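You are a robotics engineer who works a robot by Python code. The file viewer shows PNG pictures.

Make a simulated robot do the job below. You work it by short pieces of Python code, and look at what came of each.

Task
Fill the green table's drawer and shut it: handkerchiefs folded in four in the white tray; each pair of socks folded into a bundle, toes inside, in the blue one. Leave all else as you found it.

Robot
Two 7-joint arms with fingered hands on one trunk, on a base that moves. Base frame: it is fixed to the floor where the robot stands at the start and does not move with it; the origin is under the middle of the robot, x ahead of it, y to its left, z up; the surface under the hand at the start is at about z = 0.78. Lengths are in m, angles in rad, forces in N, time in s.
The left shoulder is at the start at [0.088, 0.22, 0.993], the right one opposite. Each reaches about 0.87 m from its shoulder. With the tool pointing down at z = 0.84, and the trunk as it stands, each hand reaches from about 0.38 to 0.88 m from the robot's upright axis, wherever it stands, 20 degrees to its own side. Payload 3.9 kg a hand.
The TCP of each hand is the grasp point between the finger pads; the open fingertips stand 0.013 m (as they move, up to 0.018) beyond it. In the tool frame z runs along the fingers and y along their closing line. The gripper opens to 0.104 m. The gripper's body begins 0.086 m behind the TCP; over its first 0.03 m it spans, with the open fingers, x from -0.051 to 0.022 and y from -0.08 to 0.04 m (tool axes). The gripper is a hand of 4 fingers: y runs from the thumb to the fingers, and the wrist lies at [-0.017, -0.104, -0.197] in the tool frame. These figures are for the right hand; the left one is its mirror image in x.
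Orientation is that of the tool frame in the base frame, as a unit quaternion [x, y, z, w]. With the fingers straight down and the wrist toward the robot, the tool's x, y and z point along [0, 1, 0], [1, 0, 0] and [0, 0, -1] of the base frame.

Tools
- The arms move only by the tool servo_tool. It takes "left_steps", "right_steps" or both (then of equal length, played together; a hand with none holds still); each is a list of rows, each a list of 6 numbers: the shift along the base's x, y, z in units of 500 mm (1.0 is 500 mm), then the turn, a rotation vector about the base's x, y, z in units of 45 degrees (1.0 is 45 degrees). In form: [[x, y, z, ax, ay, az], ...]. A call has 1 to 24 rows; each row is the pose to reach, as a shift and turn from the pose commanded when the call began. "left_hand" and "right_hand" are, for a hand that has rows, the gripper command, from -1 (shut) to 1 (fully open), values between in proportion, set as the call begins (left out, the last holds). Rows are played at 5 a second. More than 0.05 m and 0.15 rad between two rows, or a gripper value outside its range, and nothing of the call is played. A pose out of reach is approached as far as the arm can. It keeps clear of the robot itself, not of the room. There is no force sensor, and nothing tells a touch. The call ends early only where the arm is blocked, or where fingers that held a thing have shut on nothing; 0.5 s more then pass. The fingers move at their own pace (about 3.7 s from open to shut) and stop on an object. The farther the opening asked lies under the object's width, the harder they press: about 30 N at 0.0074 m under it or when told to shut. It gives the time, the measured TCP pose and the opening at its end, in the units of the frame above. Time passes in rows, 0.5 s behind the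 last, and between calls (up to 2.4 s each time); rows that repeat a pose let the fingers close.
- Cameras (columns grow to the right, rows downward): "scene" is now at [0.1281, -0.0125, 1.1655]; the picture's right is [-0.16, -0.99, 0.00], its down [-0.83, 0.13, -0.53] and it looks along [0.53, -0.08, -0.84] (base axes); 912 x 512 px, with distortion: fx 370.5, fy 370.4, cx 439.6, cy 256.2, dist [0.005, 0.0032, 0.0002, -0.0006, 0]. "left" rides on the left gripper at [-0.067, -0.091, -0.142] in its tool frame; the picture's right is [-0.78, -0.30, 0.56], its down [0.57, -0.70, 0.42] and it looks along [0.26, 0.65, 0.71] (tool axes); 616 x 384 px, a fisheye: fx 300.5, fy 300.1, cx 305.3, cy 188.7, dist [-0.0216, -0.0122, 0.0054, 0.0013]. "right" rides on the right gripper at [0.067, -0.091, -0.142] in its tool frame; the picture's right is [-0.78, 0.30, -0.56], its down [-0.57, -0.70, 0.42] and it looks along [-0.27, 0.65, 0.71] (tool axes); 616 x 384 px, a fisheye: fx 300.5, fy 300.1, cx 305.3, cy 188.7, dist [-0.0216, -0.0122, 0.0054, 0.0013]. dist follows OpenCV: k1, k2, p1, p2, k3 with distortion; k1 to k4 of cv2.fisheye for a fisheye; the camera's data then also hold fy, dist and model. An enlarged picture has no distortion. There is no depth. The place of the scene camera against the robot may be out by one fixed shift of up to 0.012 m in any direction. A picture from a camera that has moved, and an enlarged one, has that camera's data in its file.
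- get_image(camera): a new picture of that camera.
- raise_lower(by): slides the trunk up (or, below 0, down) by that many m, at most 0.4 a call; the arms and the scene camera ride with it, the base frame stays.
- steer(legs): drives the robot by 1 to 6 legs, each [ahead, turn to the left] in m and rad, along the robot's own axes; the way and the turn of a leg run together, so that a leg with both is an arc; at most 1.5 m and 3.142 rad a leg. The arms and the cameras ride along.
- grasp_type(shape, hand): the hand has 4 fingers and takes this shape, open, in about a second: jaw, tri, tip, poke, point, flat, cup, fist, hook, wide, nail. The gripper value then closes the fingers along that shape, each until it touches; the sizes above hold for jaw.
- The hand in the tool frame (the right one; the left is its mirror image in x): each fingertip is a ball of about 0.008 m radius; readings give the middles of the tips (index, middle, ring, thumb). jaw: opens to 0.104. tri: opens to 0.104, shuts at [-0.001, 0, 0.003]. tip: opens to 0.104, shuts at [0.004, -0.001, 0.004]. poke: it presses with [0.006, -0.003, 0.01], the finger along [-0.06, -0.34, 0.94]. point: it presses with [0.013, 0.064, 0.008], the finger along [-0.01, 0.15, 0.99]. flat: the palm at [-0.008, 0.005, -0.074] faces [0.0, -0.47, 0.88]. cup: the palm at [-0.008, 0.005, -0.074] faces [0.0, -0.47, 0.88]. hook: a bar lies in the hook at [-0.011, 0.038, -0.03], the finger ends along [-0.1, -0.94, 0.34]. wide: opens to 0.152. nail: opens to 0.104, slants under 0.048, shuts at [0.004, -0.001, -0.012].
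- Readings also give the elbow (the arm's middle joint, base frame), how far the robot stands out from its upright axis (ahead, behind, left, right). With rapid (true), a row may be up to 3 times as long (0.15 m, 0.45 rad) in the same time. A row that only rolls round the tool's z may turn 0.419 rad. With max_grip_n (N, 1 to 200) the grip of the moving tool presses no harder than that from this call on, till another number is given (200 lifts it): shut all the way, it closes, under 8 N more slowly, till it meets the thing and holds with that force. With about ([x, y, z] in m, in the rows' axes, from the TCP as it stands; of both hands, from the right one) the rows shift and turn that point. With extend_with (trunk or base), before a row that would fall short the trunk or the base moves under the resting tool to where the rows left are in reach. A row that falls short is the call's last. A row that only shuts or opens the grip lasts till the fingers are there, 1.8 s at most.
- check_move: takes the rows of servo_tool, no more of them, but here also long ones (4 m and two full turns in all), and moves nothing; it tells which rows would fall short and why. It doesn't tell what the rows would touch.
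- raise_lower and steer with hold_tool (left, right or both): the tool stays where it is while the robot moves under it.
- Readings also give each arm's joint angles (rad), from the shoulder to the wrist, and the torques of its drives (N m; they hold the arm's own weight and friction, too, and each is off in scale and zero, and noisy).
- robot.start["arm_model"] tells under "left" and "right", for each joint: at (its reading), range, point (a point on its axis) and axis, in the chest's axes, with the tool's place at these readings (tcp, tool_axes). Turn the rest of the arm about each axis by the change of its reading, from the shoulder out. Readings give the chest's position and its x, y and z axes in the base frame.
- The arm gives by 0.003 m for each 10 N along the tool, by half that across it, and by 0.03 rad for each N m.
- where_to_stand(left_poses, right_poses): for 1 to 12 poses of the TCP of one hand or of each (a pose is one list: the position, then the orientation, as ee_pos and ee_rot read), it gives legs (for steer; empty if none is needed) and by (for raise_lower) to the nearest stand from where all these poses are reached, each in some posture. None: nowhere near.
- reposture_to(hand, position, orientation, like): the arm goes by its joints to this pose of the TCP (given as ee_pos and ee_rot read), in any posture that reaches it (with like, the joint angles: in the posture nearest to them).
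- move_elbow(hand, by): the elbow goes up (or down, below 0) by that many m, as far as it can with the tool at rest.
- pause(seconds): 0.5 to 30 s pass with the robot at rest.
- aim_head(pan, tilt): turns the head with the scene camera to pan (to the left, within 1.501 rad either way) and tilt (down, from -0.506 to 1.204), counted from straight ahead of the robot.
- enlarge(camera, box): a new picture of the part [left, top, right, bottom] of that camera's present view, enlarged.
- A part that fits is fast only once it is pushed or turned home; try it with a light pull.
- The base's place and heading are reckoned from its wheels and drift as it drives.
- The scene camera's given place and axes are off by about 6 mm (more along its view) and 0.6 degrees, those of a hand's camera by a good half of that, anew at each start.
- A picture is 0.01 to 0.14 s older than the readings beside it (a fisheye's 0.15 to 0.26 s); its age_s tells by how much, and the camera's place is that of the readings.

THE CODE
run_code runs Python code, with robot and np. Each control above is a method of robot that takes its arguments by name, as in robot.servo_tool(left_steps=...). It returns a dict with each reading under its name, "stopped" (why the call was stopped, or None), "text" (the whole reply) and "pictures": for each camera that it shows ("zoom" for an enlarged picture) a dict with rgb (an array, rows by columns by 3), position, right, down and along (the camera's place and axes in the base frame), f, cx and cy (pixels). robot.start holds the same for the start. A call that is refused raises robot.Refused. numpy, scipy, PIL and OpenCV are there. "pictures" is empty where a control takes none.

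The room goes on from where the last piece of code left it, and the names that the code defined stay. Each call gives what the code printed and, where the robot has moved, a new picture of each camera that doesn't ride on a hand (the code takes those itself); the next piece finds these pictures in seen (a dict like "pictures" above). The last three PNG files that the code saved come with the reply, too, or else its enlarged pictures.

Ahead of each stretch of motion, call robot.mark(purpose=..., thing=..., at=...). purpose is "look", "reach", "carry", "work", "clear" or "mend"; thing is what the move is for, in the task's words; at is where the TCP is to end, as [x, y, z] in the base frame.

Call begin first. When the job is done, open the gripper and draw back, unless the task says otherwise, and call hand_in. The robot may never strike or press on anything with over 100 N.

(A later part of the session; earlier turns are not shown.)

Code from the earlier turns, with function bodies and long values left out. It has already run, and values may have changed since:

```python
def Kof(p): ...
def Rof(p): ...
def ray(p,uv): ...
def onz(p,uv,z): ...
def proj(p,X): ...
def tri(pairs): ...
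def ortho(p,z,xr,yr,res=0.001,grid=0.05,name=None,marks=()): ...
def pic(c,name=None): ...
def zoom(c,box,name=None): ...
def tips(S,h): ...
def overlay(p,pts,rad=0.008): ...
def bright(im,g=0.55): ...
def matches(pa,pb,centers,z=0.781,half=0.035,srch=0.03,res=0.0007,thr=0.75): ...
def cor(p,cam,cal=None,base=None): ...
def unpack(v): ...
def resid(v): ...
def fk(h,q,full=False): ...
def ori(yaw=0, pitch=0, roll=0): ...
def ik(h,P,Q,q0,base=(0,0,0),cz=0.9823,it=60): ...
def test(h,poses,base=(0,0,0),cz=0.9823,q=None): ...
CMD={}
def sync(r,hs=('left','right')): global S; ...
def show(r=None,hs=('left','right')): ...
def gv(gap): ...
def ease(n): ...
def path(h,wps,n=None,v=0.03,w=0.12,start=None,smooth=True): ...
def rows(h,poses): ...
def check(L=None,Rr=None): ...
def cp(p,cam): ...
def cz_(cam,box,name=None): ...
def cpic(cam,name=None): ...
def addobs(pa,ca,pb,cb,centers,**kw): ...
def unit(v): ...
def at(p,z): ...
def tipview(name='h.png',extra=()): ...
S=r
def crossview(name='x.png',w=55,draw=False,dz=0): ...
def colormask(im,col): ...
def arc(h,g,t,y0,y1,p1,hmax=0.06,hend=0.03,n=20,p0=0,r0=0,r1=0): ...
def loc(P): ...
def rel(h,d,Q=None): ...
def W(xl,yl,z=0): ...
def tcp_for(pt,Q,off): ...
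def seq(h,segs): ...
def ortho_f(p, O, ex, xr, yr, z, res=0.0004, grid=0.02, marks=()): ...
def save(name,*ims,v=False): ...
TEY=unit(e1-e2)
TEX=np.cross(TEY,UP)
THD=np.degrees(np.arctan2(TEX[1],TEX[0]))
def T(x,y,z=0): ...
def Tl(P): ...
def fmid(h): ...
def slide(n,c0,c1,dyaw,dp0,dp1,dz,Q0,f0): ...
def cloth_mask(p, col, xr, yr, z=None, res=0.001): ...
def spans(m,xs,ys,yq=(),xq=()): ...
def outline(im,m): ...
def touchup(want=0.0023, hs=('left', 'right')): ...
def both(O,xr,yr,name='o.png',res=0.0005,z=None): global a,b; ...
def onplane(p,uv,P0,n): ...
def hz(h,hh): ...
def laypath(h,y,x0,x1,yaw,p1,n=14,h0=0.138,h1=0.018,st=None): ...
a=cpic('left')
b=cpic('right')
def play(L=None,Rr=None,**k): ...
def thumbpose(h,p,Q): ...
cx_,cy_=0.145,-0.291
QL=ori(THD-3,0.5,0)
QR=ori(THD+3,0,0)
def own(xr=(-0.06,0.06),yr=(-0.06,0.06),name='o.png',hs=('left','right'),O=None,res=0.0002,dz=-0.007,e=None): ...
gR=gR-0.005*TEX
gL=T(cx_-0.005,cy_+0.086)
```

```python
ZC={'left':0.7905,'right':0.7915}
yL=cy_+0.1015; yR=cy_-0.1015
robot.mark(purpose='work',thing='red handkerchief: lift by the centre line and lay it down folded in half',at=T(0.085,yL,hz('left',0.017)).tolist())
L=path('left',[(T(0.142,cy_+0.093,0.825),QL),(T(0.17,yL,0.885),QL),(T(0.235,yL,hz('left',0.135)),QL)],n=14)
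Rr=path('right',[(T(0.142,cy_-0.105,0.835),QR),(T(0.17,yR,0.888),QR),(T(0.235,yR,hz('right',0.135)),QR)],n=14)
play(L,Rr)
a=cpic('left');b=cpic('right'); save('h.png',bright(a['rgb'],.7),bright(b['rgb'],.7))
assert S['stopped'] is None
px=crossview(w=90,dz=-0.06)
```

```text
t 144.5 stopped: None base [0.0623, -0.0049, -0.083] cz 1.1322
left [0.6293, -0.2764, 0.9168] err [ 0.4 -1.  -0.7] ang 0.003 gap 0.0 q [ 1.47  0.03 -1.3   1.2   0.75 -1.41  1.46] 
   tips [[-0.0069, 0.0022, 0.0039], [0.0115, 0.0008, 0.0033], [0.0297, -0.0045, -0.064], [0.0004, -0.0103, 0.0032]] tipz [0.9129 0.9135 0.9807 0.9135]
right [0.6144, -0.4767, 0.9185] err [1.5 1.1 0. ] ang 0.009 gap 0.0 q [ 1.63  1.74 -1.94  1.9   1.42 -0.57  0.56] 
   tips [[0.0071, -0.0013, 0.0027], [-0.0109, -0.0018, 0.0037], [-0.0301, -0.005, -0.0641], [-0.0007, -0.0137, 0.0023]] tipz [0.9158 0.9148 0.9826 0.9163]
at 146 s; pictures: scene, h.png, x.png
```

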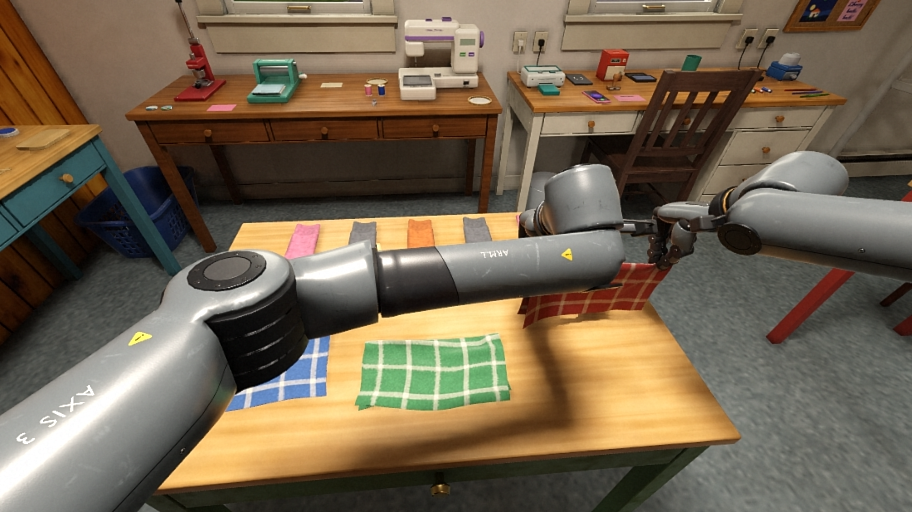

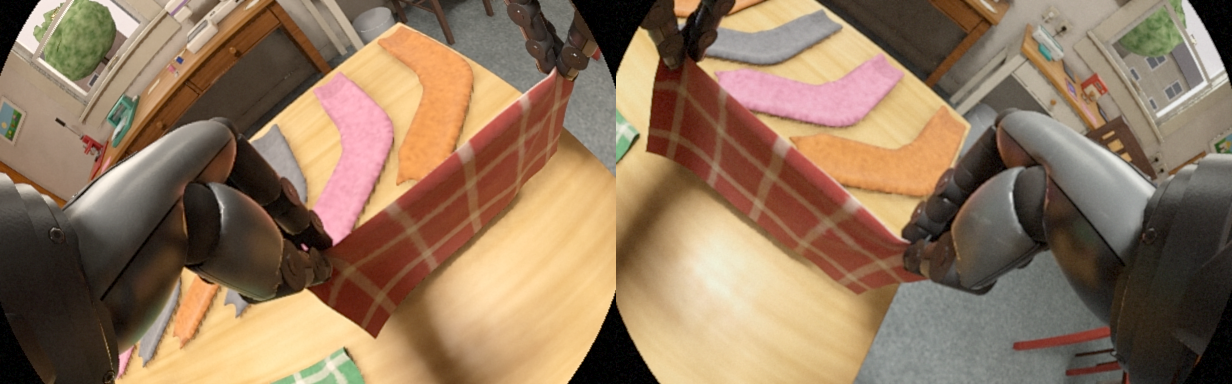

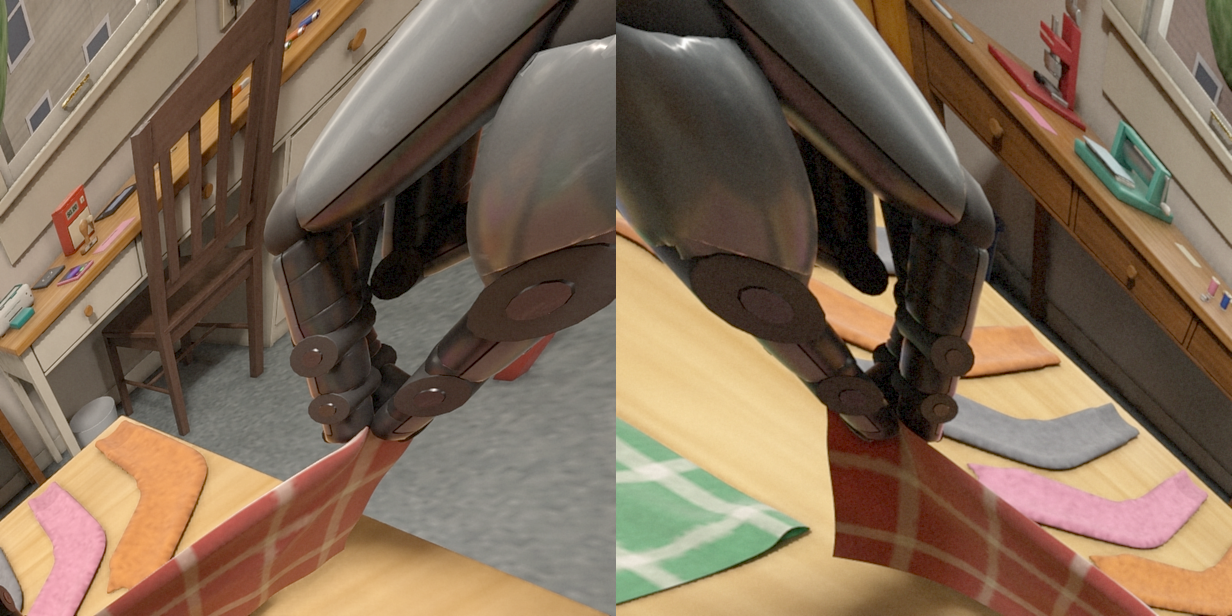

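```python
L=laypath('left',yL,0.235,0.08,THD-3,20,n=16,h0=0.135,h1=0.018); Rr=laypath('right',yR,0.235,0.08,THD+3,20,n=16,h0=0.135,h1=0.018)
L3=path('left',[(T(0.066,yL,hz('left',0.017)),ori(THD-3,8)),(T(0.045,yL,hz('left',0.016)),ori(THD-3,3)),(T(0.035,yL,hz('left',0.05)),ori(THD-3,0))],n=9,start=L[-1])
R3=path('right',[(T(0.066,yR,hz('right',0.017)),ori(THD+3,8)),(T(0.045,yR,hz('right',0.016)),ori(THD+3,3)),(T(0.035,yR,hz('right',0.05)),ori(THD+3,0))],n=9,start=Rr[-1])
check(L+L3,Rr+R3)
play(L,Rr)
a=cpic('left');b=cpic('right'); save('h.png',bright(a['rgb'],.7),bright(b['rgb'],.7))
robot.mark(purpose='clear',thing='red handkerchief',at=L3[-1][0].tolist())
play([CMD['left']]*2+L3,[CMD['right']]*2+R3,gl=0.024,gr=0.024)
both(T(0.14,cy_),(-0.1,0.1),(-0.15,0.15))
```

```text
every row is in reach
left fingertips at the last pose, as now bent (base frame): [[0.433, -0.267, 0.828], [0.433, -0.249, 0.828], [0.43, -0.23, 0.896], [0.42, -0.258, 0.829]]
right fingertips at the last pose, as now bent (base frame): [[0.414, -0.455, 0.83], [0.412, -0.473, 0.83], [0.409, -0.492, 0.897], [0.401, -0.463, 0.831]]
t 151.7 stopped: None base [0.0623, -0.0049, -0.083] cz 1.1322
left [0.4751, -0.2661, 0.8009] err [ 0.7 -2.9  0.4] ang 0.004 gap 0.0 q [ 1.24 -0.03 -1.73  1.58  0.22 -1.66  2.03] 
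   tips [[-0.0069, 0.0022, 0.0039], [0.0115, 0.0008, 0.0033], [0.0297, -0.0045, -0.064], [0.0004, -0.0103, 0.0032]] tipz [0.798  0.7981 0.8594 0.7943]
right [0.4604, -0.4634, 0.8013] err [ 2.   2.2 -0.2] ang 0.007 gap 0.0 q [-0.71  0.9   0.18  2.23  0.61 -0.47  0.31] 
   tips [[0.0074, 0.0002, 0.003], [-0.0109, -0.0018, 0.0037], [-0.0301, -0.005, -0.0641], [-0.0007, -0.0137, 0.0023]] tipz [0.7986 0.7972 0.8599 0.7945]
t 155.0 stopped: None base [0.0623, -0.0049, -0.083] cz 1.1324
left [0.4306, -0.26, 0.8319] err [ 1.  -0.3 -0.6] ang 0.004 gap 0.0268 q [ 1.2   0.01 -1.49  1.72  0.51 -1.72  1.86] 
   tips [[-0.0091, 0.0196, 0.0037], [0.0106, 0.0196, 0.0027], [0.0301, -0.0072, -0.054], [0.0004, -0.0213, 0.0022]] tipz [0.8283 0.8293 0.8859 0.8296]
right [0.4136, -0.463, 0.8325] err [ 0. -1. -1.] ang 0.002 gap 0.0247 q [-0.84  1.16  0.42  2.35  0.93 -0.83  0.38] 
   tips [[0.0088, 0.0199, 0.0044], [-0.0105, 0.0201, 0.0043], [-0.0307, -0.007, -0.054], [0.0, -0.0221, 0.003]] tipz [0.8281 0.8282 0.8865 0.8295]
at 155 s; pictures: scene, h.png, o.png
```

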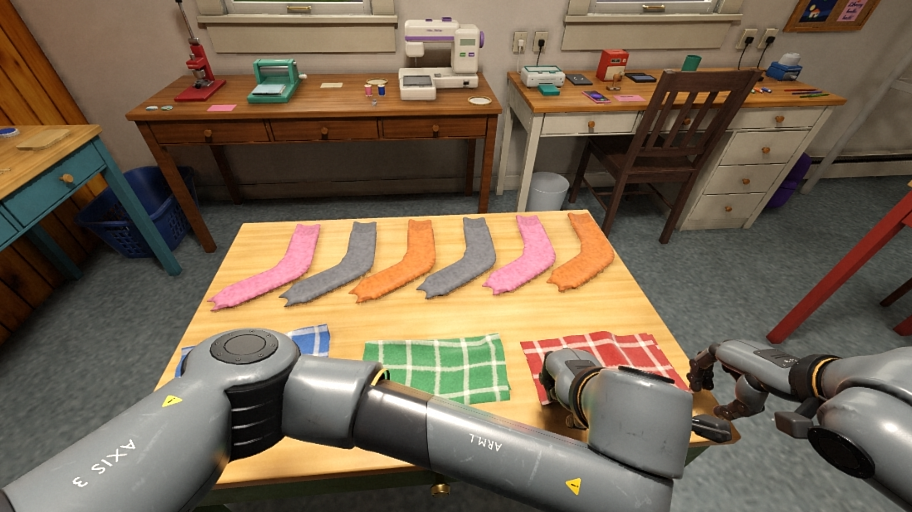

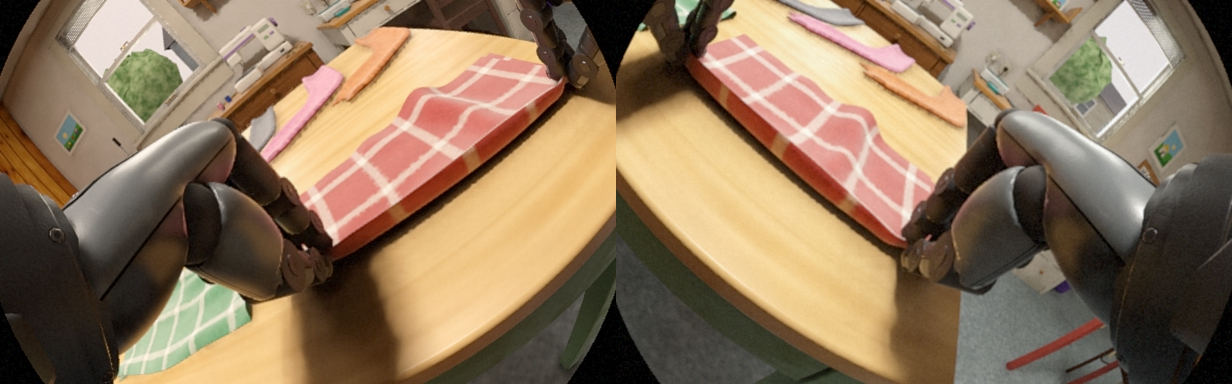

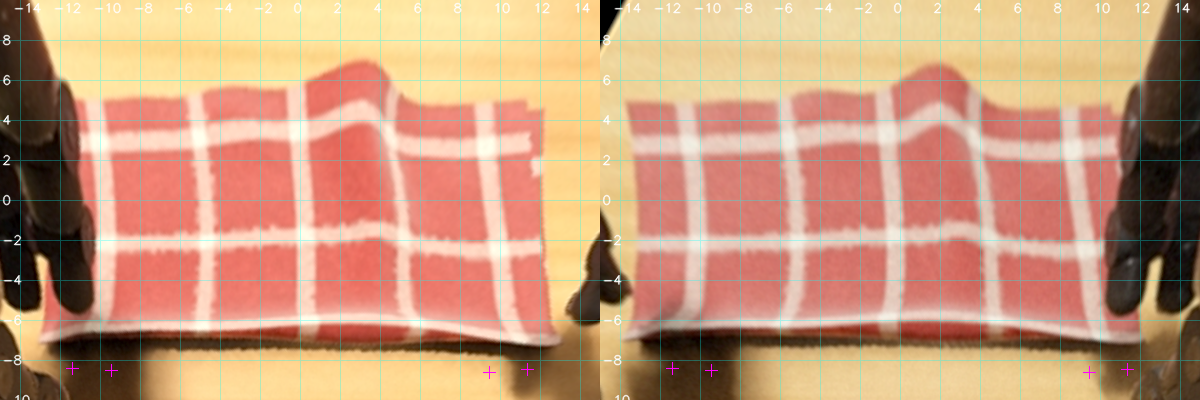

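```python
hb=THD+5.5
QL=ori(hb-3,0.5,0); QR=ori(hb+3,0,0)
gL=T(0.110,0.393); gR=T(0.129,0.203)
L=seq('left',[([(T(0.06,-0.1,0.86),ori(THD-3)),(T(0.1,0.33,0.85),QL),(at(gL,0.818),QL)],24)])
Rr=seq('right',[([(T(0.06,-0.32,0.862),ori(THD+3)),(T(0.12,0.13,0.852),QR),(at(gR,0.822),QR)],24)])
check(L,Rr)
robot.mark(purpose='mend',thing='blue handkerchief: take the overhanging edge to fold it evenly',at=L[-1][0].tolist())
play(L,Rr,gl=0.02,gr=0.02)
both(T(0.15,0.3),(-0.1,0.13),(-0.15,0.15)); save('h.png',bright(a['rgb'],.7),bright(b['rgb'],.7))
```

```text
every row is in reach
left fingertips at the last pose, as now bent (base frame): [[0.571, 0.305, 0.814], [0.572, 0.325, 0.815], [0.545, 0.345, 0.871], [0.53, 0.315, 0.815]]
right fingertips at the last pose, as now bent (base frame): [[0.575, 0.134, 0.817], [0.576, 0.114, 0.817], [0.551, 0.093, 0.875], [0.534, 0.122, 0.818]]
t 161.6 stopped: None base [0.0623, -0.0049, -0.083] cz 1.1321
left [0.5515, 0.3152, 0.8174] err [ 1.2  0.1 -0.6] ang 0.003 gap 0.0196 q [-0.34  1.19 -0.08  2.29  0.6  -1.    0.78] 
   tips [[-0.0083, 0.0183, 0.0042], [0.0111, 0.019, 0.004], [0.0301, -0.0072, -0.054], [0.0004, -0.0191, 0.0037]] tipz [0.8133 0.8135 0.8714 0.8136]
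right [0.5552, 0.1236, 0.8211] err [ 1.  -0.6 -0.9] ang 0.004 gap 0.0205 q [ 0.84  0.12 -1.2   1.68  0.2  -1.6   1.32] 
   tips [[0.008, 0.0184, 0.0039], [-0.0111, 0.0178, 0.0041], [-0.0299, -0.007, -0.0532], [0.0008, -0.0188, 0.003]] tipz [0.8171 0.8169 0.8744 0.8182]
at 162 s; pictures: scene, o.png, h.png
```

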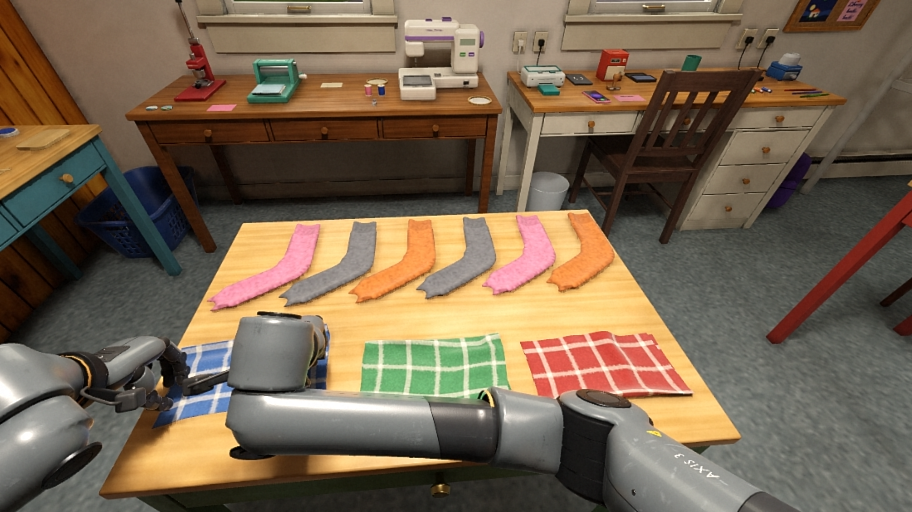

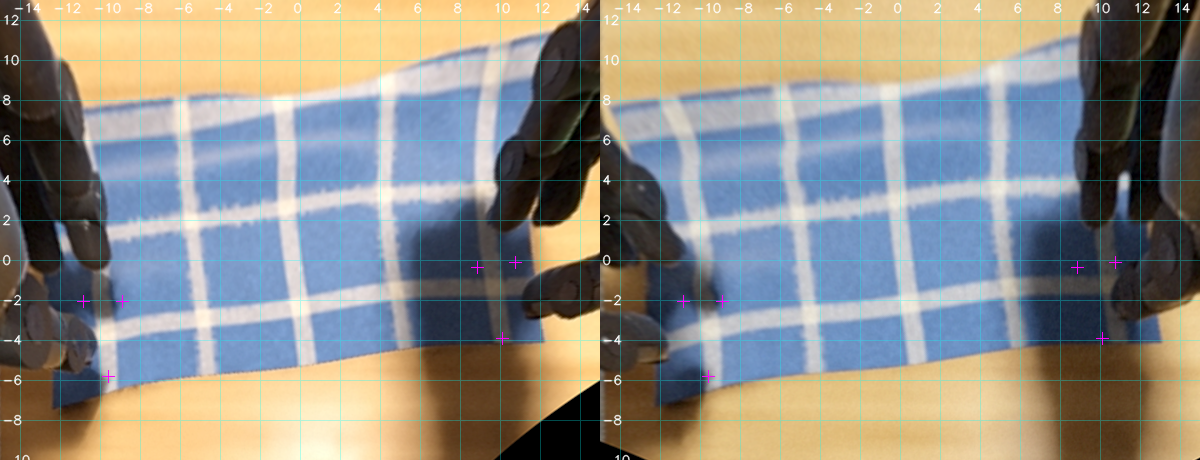

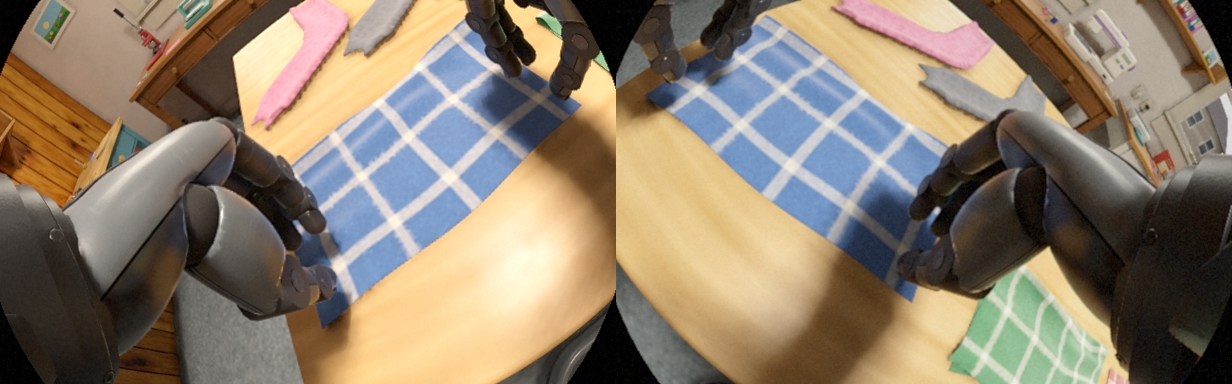

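```python
gL=gL-0.0035*TEX; gR=gR+0.002*TEX
robot.mark(purpose='mend',thing='blue handkerchief: pinch the overhanging edge',at=at(gL,0.785).tolist())
play(path('left',[(at(gL,0.785),QL)],n=5),path('right',[(at(gR,0.7935),QR)],n=5))
own(name='h.png')
u=touchup(0.003)
play([u['left']]*5,[u['right']]*5,gl=0,gr=0)
own(); px=crossview(w=50)
```

```text
t 163.0 stopped: None base [0.0623, -0.0049, -0.083] cz 1.1322
left [0.5486, 0.315, 0.7879] err [ 1.8 -0.4  2.9] ang 0.004 gap 0.02 q [-0.34  1.14 -0.15  2.25  0.51 -0.95  0.78] 
   tips [[-0.0083, 0.0183, 0.0042], [0.01, 0.0167, 0.0037], [0.0301, -0.0072, -0.054], [0.0004, -0.0191, 0.0037]] tipz [0.7839 0.7844 0.8418 0.784 ]
right [0.557, 0.1238, 0.7963] err [ 0.8 -0.2  2.8] ang 0.004 gap 0.0209 q [ 0.82  0.12 -1.23  1.64  0.17 -1.53  1.34] 
   tips [[0.008, 0.0184, 0.0039], [-0.0111, 0.0163, 0.0034], [-0.0299, -0.007, -0.0532], [0.0008, -0.0188, 0.003]] tipz [0.7925 0.7929 0.8494 0.7932]
t 165.8 stopped: None base [0.0623, -0.0049, -0.083] cz 1.132
left [0.5492, 0.3136, 0.7885] err [ 2.4 -1.8  3.6] ang 0.004 gap 0.0 q [-0.33  1.14 -0.15  2.25  0.51 -0.95  0.78] 
   tips [[-0.0065, 0.0011, 0.0034], [0.0105, 0.0002, 0.0045], [0.0306, -0.0052, -0.0638], [-0.0005, -0.0088, 0.0038]] tipz [0.7851 0.784  0.8522 0.7846]
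right [0.5576, 0.1246, 0.7966] err [1.4 0.6 3.3] ang 0.003 gap 0.0 q [ 0.82  0.12 -1.23  1.63  0.17 -1.53  1.34] 
   tips [[0.0068, 0.0015, 0.0036], [-0.0113, 0.0023, 0.0049], [-0.0302, -0.0043, -0.0637], [-0.0007, -0.0055, 0.0031]] tipz [0.793  0.7917 0.8603 0.7935]
at 166 s; pictures: scene, h.png, o.png, x.png
```

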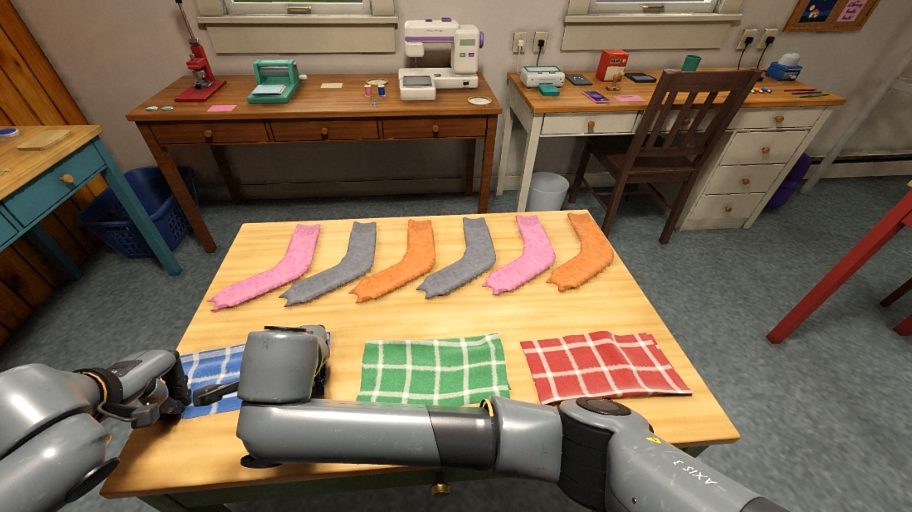

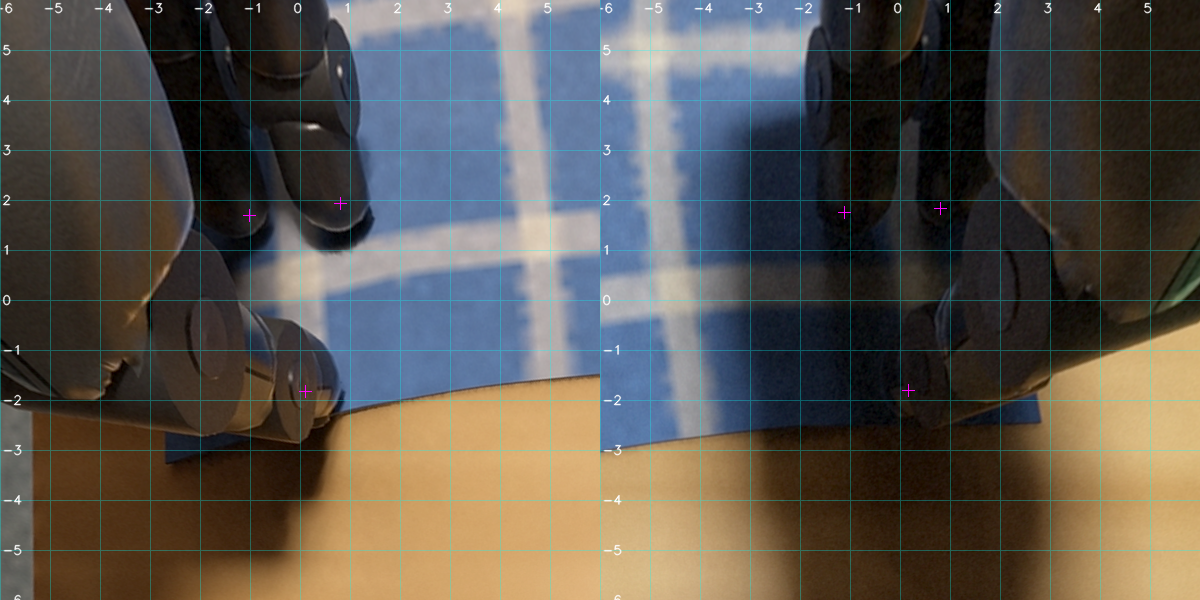

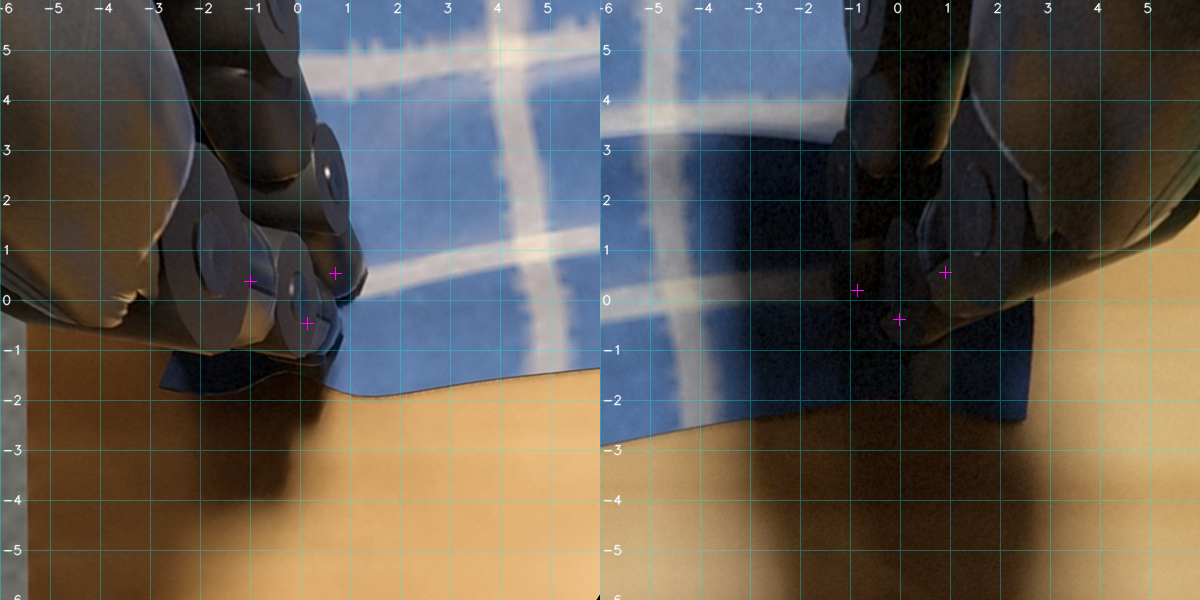

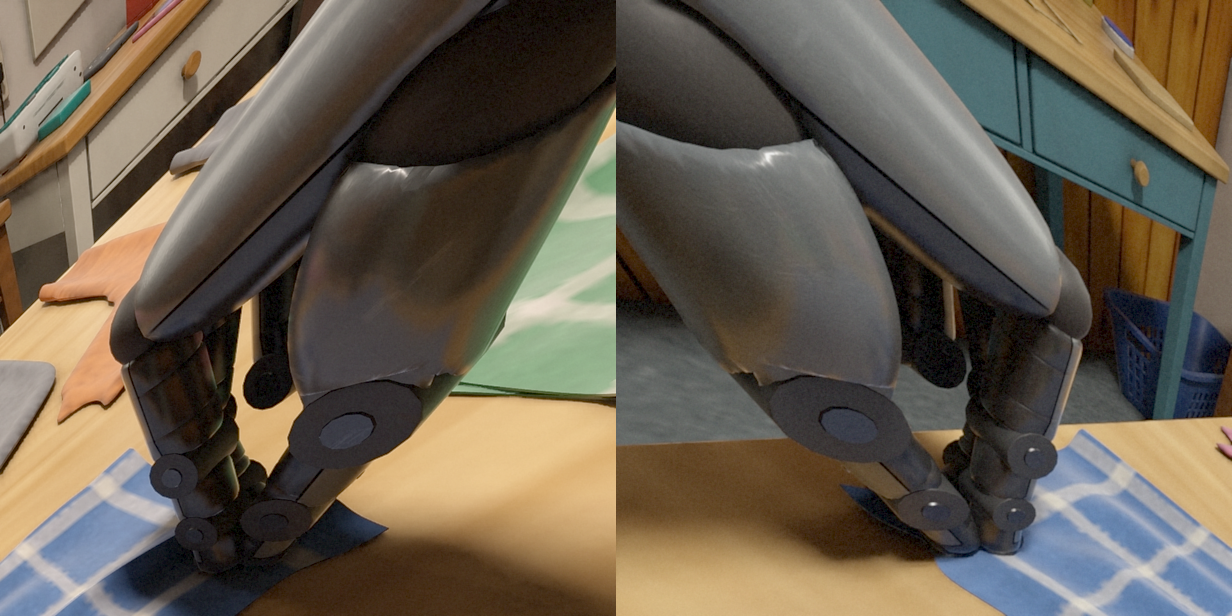

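```python
play(path('left',[(at(gL,0.815),QL)],n=4),path('right',[(at(gR,0.823),QR)],n=4))
both(T(0.15,0.3),(-0.1,0.13),(-0.15,0.15)); px=crossview(w=70,dz=-0.02); save('h.png',bright(a['rgb'],.7),bright(b['rgb'],.7))
```

```text
t 167.1 stopped: None base [0.0622, -0.0049, -0.083] cz 1.1321
left [0.548, 0.3157, 0.8148] err [ 1.2  0.3 -0.2] ang 0.003 gap 0.0 q [-0.35  1.18 -0.07  2.3   0.58 -1.    0.78] 
   tips [[-0.0071, -0.0009, 0.0032], [0.0105, 0.0002, 0.0045], [0.03, -0.0051, -0.0643], [0.001, -0.0086, 0.0024]] tipz [0.8116 0.8103 0.8791 0.8124]
right [0.5574, 0.1238, 0.8226] err [ 1.2 -0.2 -0.4] ang 0.003 gap 0.0 q [ 0.84  0.11 -1.19  1.68  0.2  -1.6   1.31] 
   tips [[0.0066, 0.0054, 0.0041], [-0.0112, 0.0037, 0.0021], [-0.0299, -0.007, -0.0583], [0.0002, -0.0055, 0.0031]] tipz [0.8185 0.8205 0.8809 0.8195]
at 168 s; pictures: scene, o.png, x.png, h.png
```

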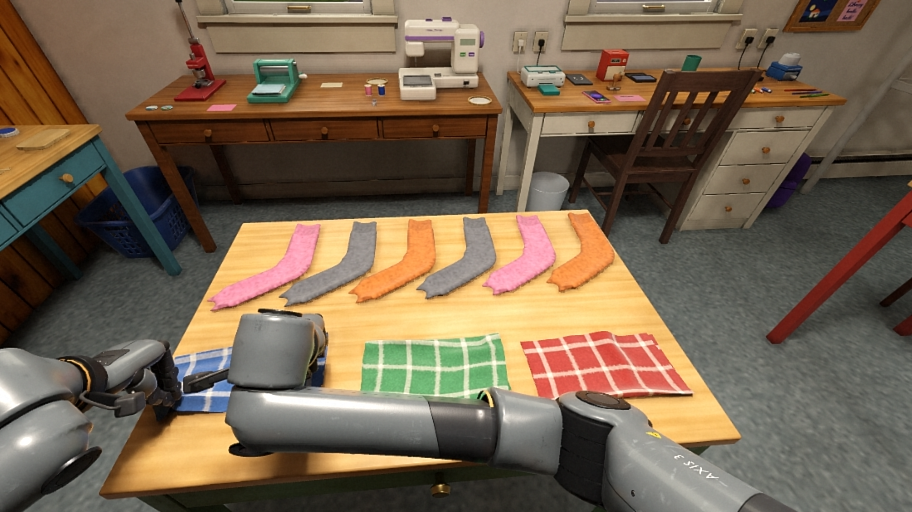

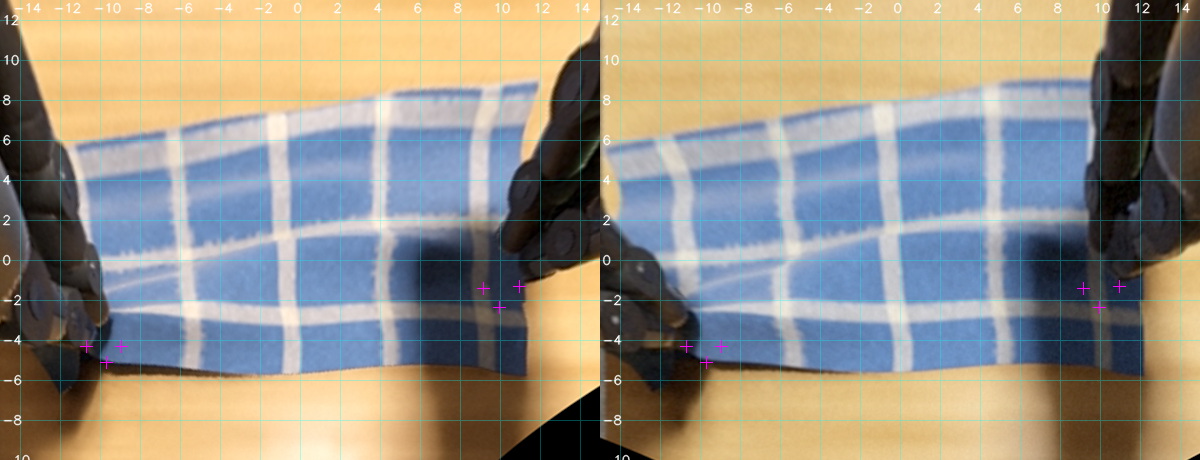

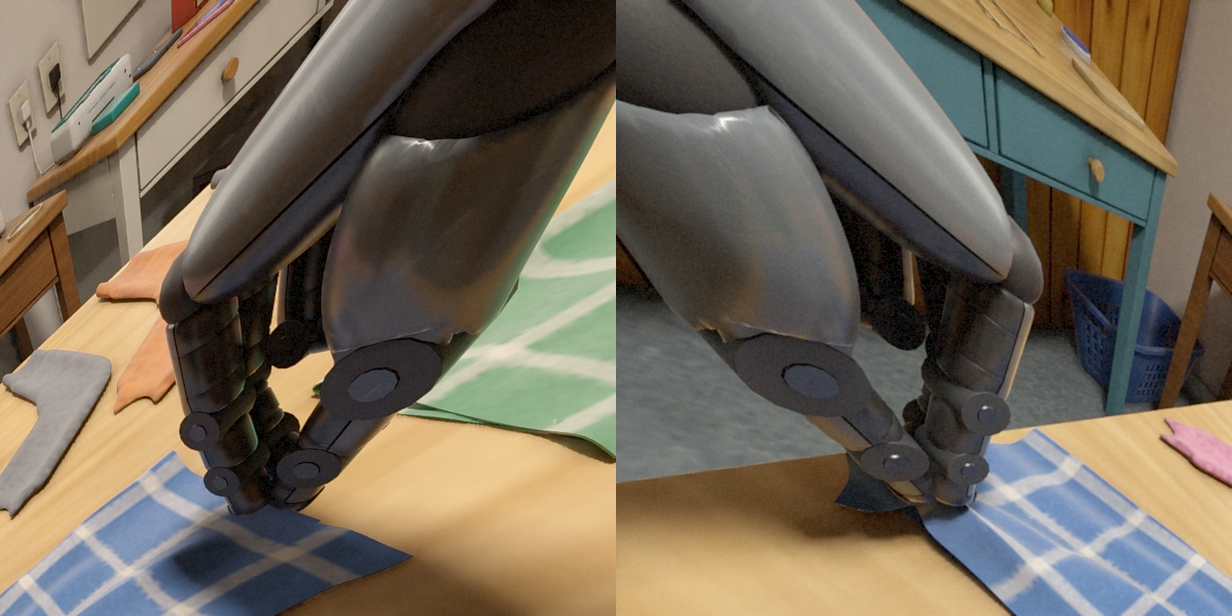

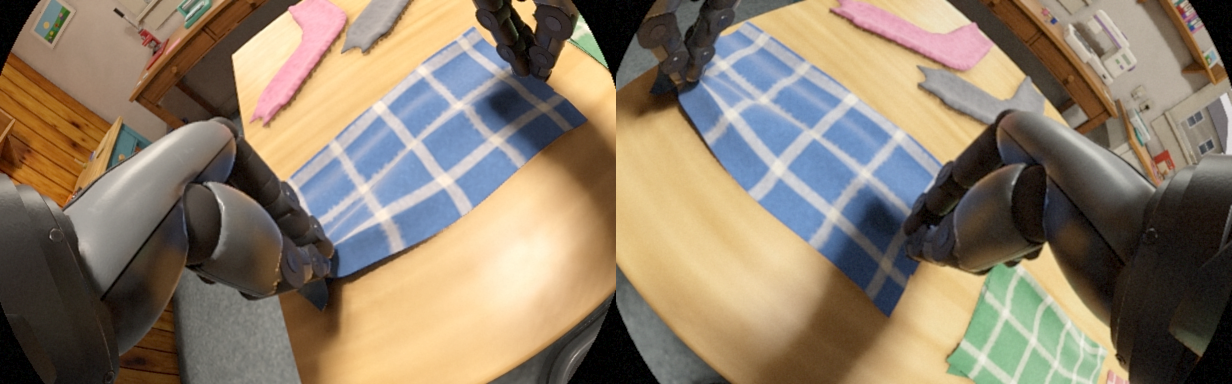

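```python
gR=T(0.116,0.210); QR=ori(THD+2,0.8,0)
robot.mark(purpose='mend',thing='blue handkerchief: pinch the overhanging edge with the right hand',at=at(gR,0.7935).tolist())
play(None,seq('right',[([(at(gR,0.813),QR)],4),([(at(gR,0.7935),QR)],4)]),gr=0.024)
own(name='h.png',hs=('right',))
u=touchup(0.0035,hs=('right',))
play(None,[u['right']]*5,gr=0)
own(hs=('right',)); px=crossview(w=50)
```

```text
t 170.5 stopped: None base [0.0623, -0.0049, -0.083] cz 1.1325
right [0.5441, 0.1315, 0.7967] err [ 2.3 -0.7  3.2] ang 0.006 gap 0.0241 q [ 0.81  0.06 -1.26  1.61  0.11 -1.63  1.46] 
   tips [[0.0092, 0.0197, 0.0031], [-0.011, 0.0189, 0.0038], [-0.0304, -0.0072, -0.0543], [0.0004, -0.0212, 0.0036]] tipz [0.794  0.7932 0.8508 0.7927]
t 173.3 stopped: None base [0.0623, -0.0049, -0.083] cz 1.1324
right [0.543, 0.1326, 0.7969] err [1.2 0.4 3.7] ang 0.005 gap 0.0 q [ 0.81  0.06 -1.26  1.61  0.12 -1.63  1.46] 
   tips [[0.0072, 0.0029, 0.0037], [-0.0103, 0.0018, 0.0035], [-0.0291, -0.005, -0.0637], [-0.0005, -0.0079, 0.0027]] tipz [0.7933 0.7934 0.8604 0.7941]
at 173 s; pictures: scene, h.png, o.png, x.png
```

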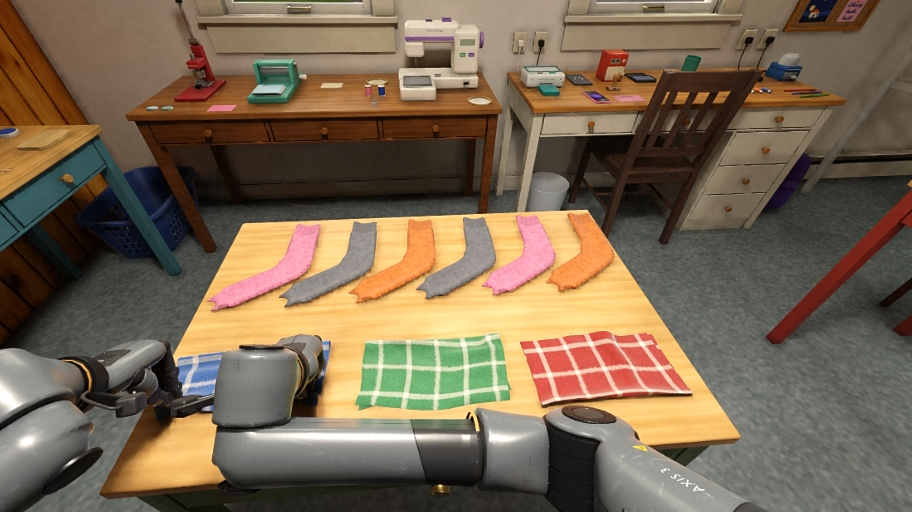

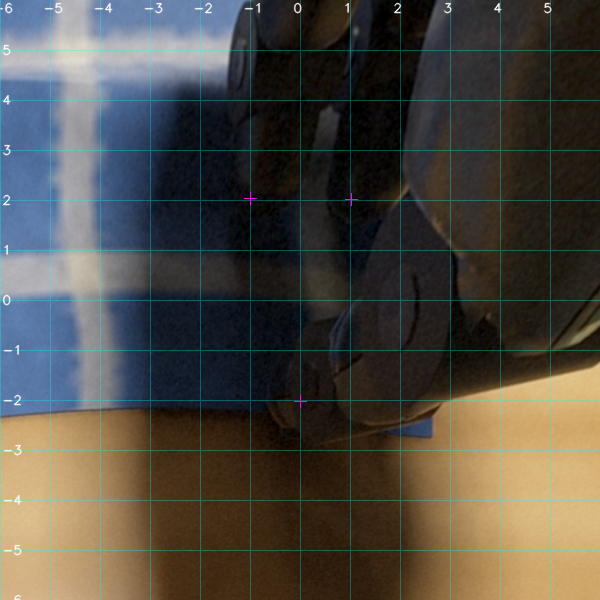

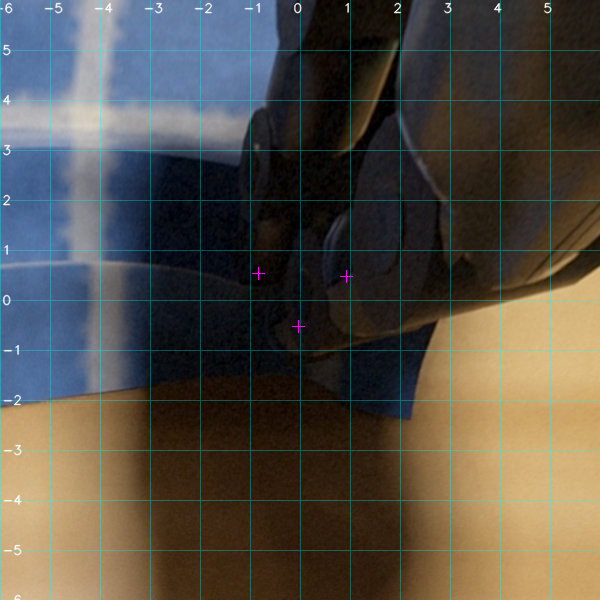

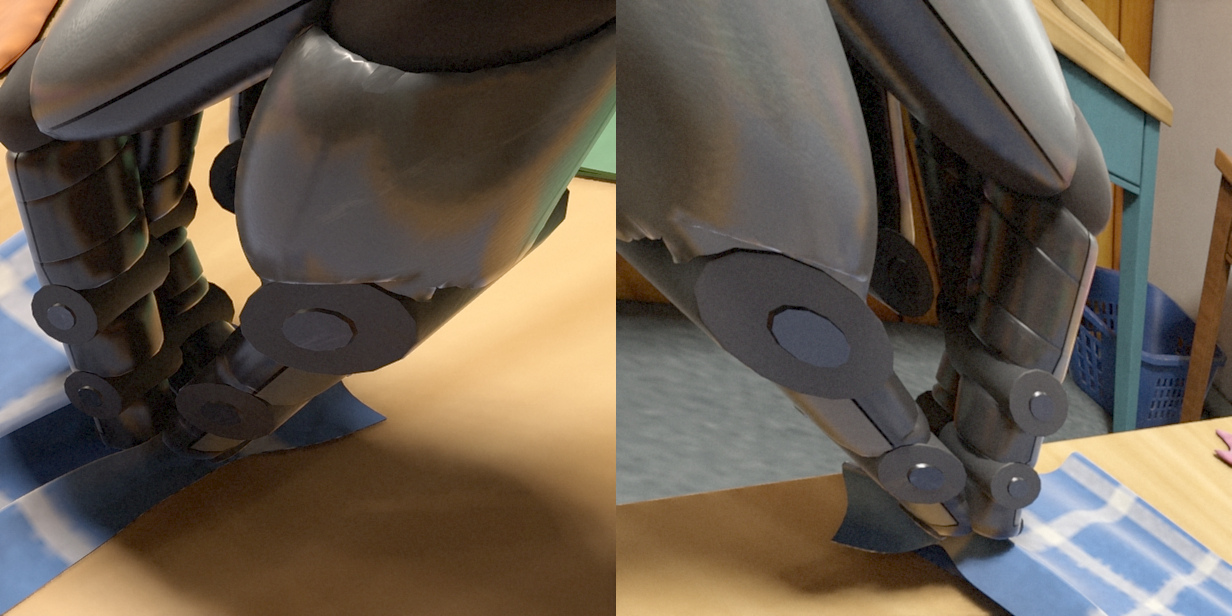

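```python
ZC={'left':0.788,'right':0.7968}
QL=ori(THD-3,0); QR=ori(THD+3,0)
yL=0.392; yR=0.200
robot.mark(purpose='mend',thing='blue handkerchief: lift the top layer',at=T(0.16,yL,hz('left',0.08)).tolist())
play(path('left',[(T(0.12,yL,hz('left',0.045)),QL),(T(0.155,yL,hz('left',0.08)),QL)],n=8),path('right',[(T(0.125,0.205,hz('right',0.04)),QR),(T(0.16,yR,hz('right',0.08)),QR)],n=8))
both(T(0.15,0.3),(-0.1,0.13),(-0.15,0.15)); px=crossview(w=90,dz=-0.04); save('h.png',bright(a['rgb'],.7),bright(b['rgb'],.7))
```

```text
t 175.4 stopped: None base [0.0623, -0.0049, -0.083] cz 1.1325
left [0.5963, 0.3098, 0.8594] err [ 1.3 -0.8 -0.6] ang 0.003 gap 0.0 q [-0.12  1.28 -0.1   2.21  0.83 -1.03  0.66] 
   tips [[-0.0071, -0.0009, 0.0032], [0.0105, 0.0002, 0.0045], [0.03, -0.0051, -0.0643], [0.001, -0.0086, 0.0024]] tipz [0.8562 0.8549 0.9236 0.857 ]
right [0.5866, 0.1188, 0.8681] err [ 1.7  0.  -0.7] ang 0.005 gap 0.0 q [ 1.02  0.14 -1.17  1.65  0.36 -1.66  1.42] 
   tips [[0.0072, 0.0029, 0.0037], [-0.0103, 0.0018, 0.0035], [-0.0291, -0.005, -0.0637], [-0.0005, -0.0079, 0.0027]] tipz [0.8644 0.8646 0.9318 0.8654]
at 176 s; pictures: scene, o.png, x.png, h.png
```

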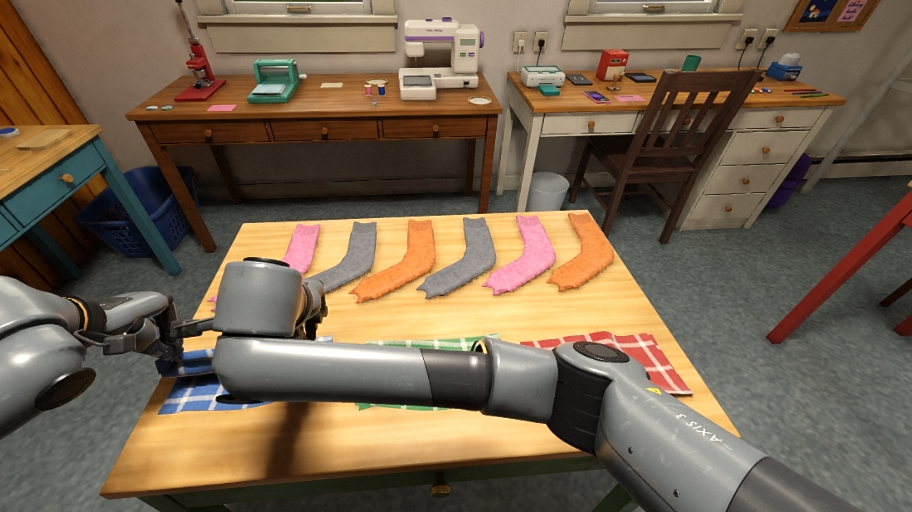

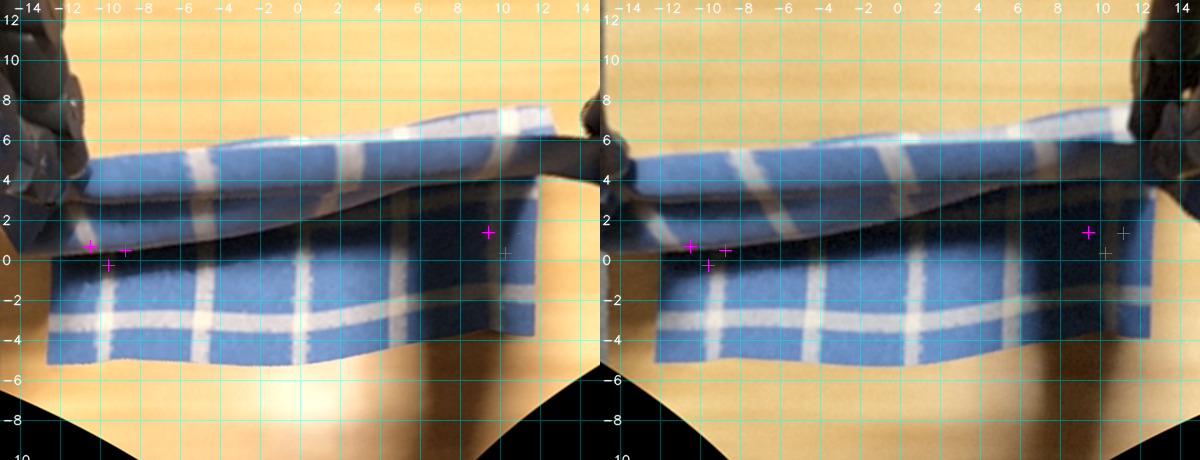

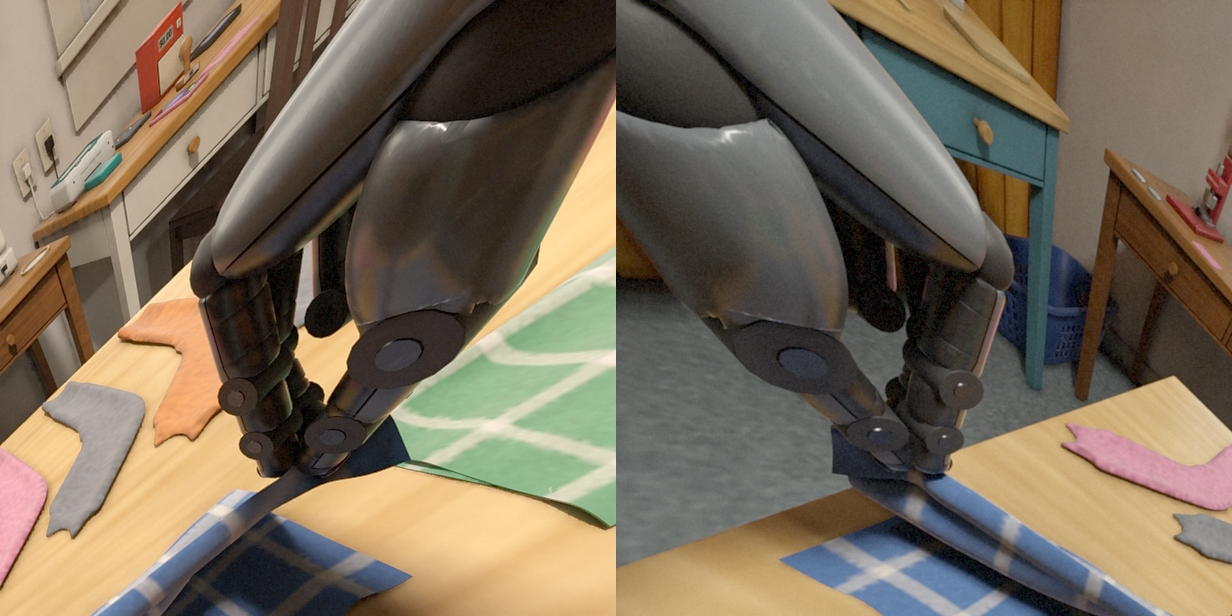

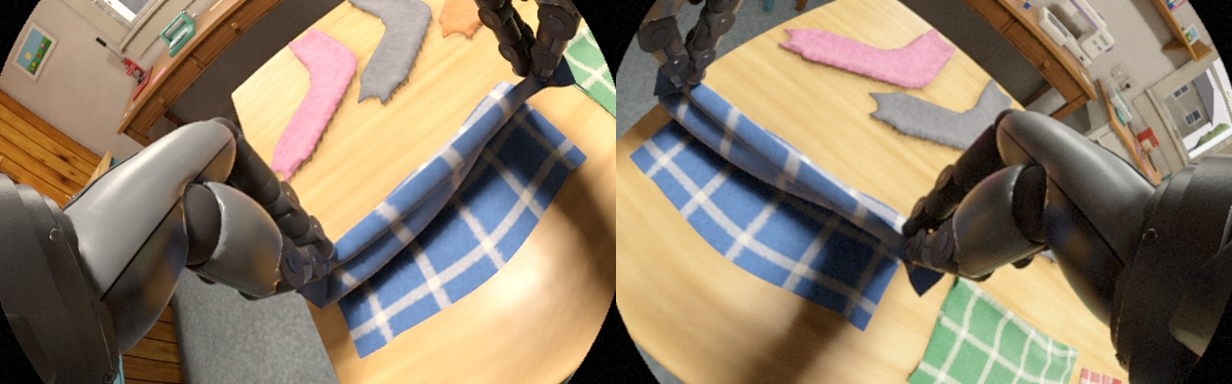

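```python
eL,eR=0.100,0.112; yL=0.397; yR=0.205
hb=THD+3.5
def bp(h,dx,hh,pitch=0):
    return (T((eL if h=='left' else eR)+dx,(yL if h=='left' else yR)+0.06*(dx-0.03),hz(h,hh)),ori(hb+(-3 if h=='left' else 3),pitch))
robot.mark(purpose='work',thing='blue handkerchief: first fold, edge on edge',at=bp('left',0.032,0.03)[0].tolist())
P_={}
for h in ('left','right'):
    P_[h]=seq(h,[([bp(h,0.12,0.098,8),bp(h,0.18,0.088,15)],10),([bp(h,0.125,0.094,5),bp(h,0.075,0.058,-8),bp(h,0.034,0.032,-18)],14)])
check(P_['left'],P_['right'])
play(P_['left'],P_['right'])
both(T(0.15,0.3),(-0.1,0.13),(-0.15,0.15)); px=crossview(w=70,dz=-0.02); save('h.png',bright(a['rgb'],.7),bright(b['rgb'],.7))
```

```text
every row is in reach
left fingertips at the last pose, as now bent (base frame): [[0.573, 0.31, 0.809], [0.575, 0.328, 0.808], [0.593, 0.346, 0.875], [0.567, 0.319, 0.811]]
right fingertips at the last pose, as now bent (base frame): [[0.574, 0.132, 0.815], [0.574, 0.114, 0.817], [0.589, 0.095, 0.882], [0.564, 0.124, 0.82]]
t 180.8 stopped: None base [0.0623, -0.0049, -0.083] cz 1.1327
left [0.5763, 0.317, 0.8115] err [ 1.8 -0.4 -0.5] ang 0.004 gap 0.0 q [ 0.11  1.26 -0.32  2.06  1.   -1.27  0.64] 
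   tips [[-0.0071, -0.0009, 0.0032], [0.0105, 0.0002, 0.0045], [0.03, -0.0051, -0.0643], [0.001, -0.0086, 0.0024]] tipz [0.8087 0.8072 0.8743 0.8118]
right [0.5723, 0.125, 0.8204] err [ 1.  -0.1 -0.4] ang 0.002 gap 0.0 q [ 1.01  0.07 -1.1   1.46  0.62 -1.62  1.26] 
   tips [[0.0072, 0.0029, 0.0037], [-0.0109, 0.0018, 0.0037], [-0.0291, -0.005, -0.0637], [-0.0005, -0.0079, 0.0027]] tipz [0.816  0.8163 0.8825 0.8203]
at 181 s; pictures: scene, o.png, x.png, h.png
```

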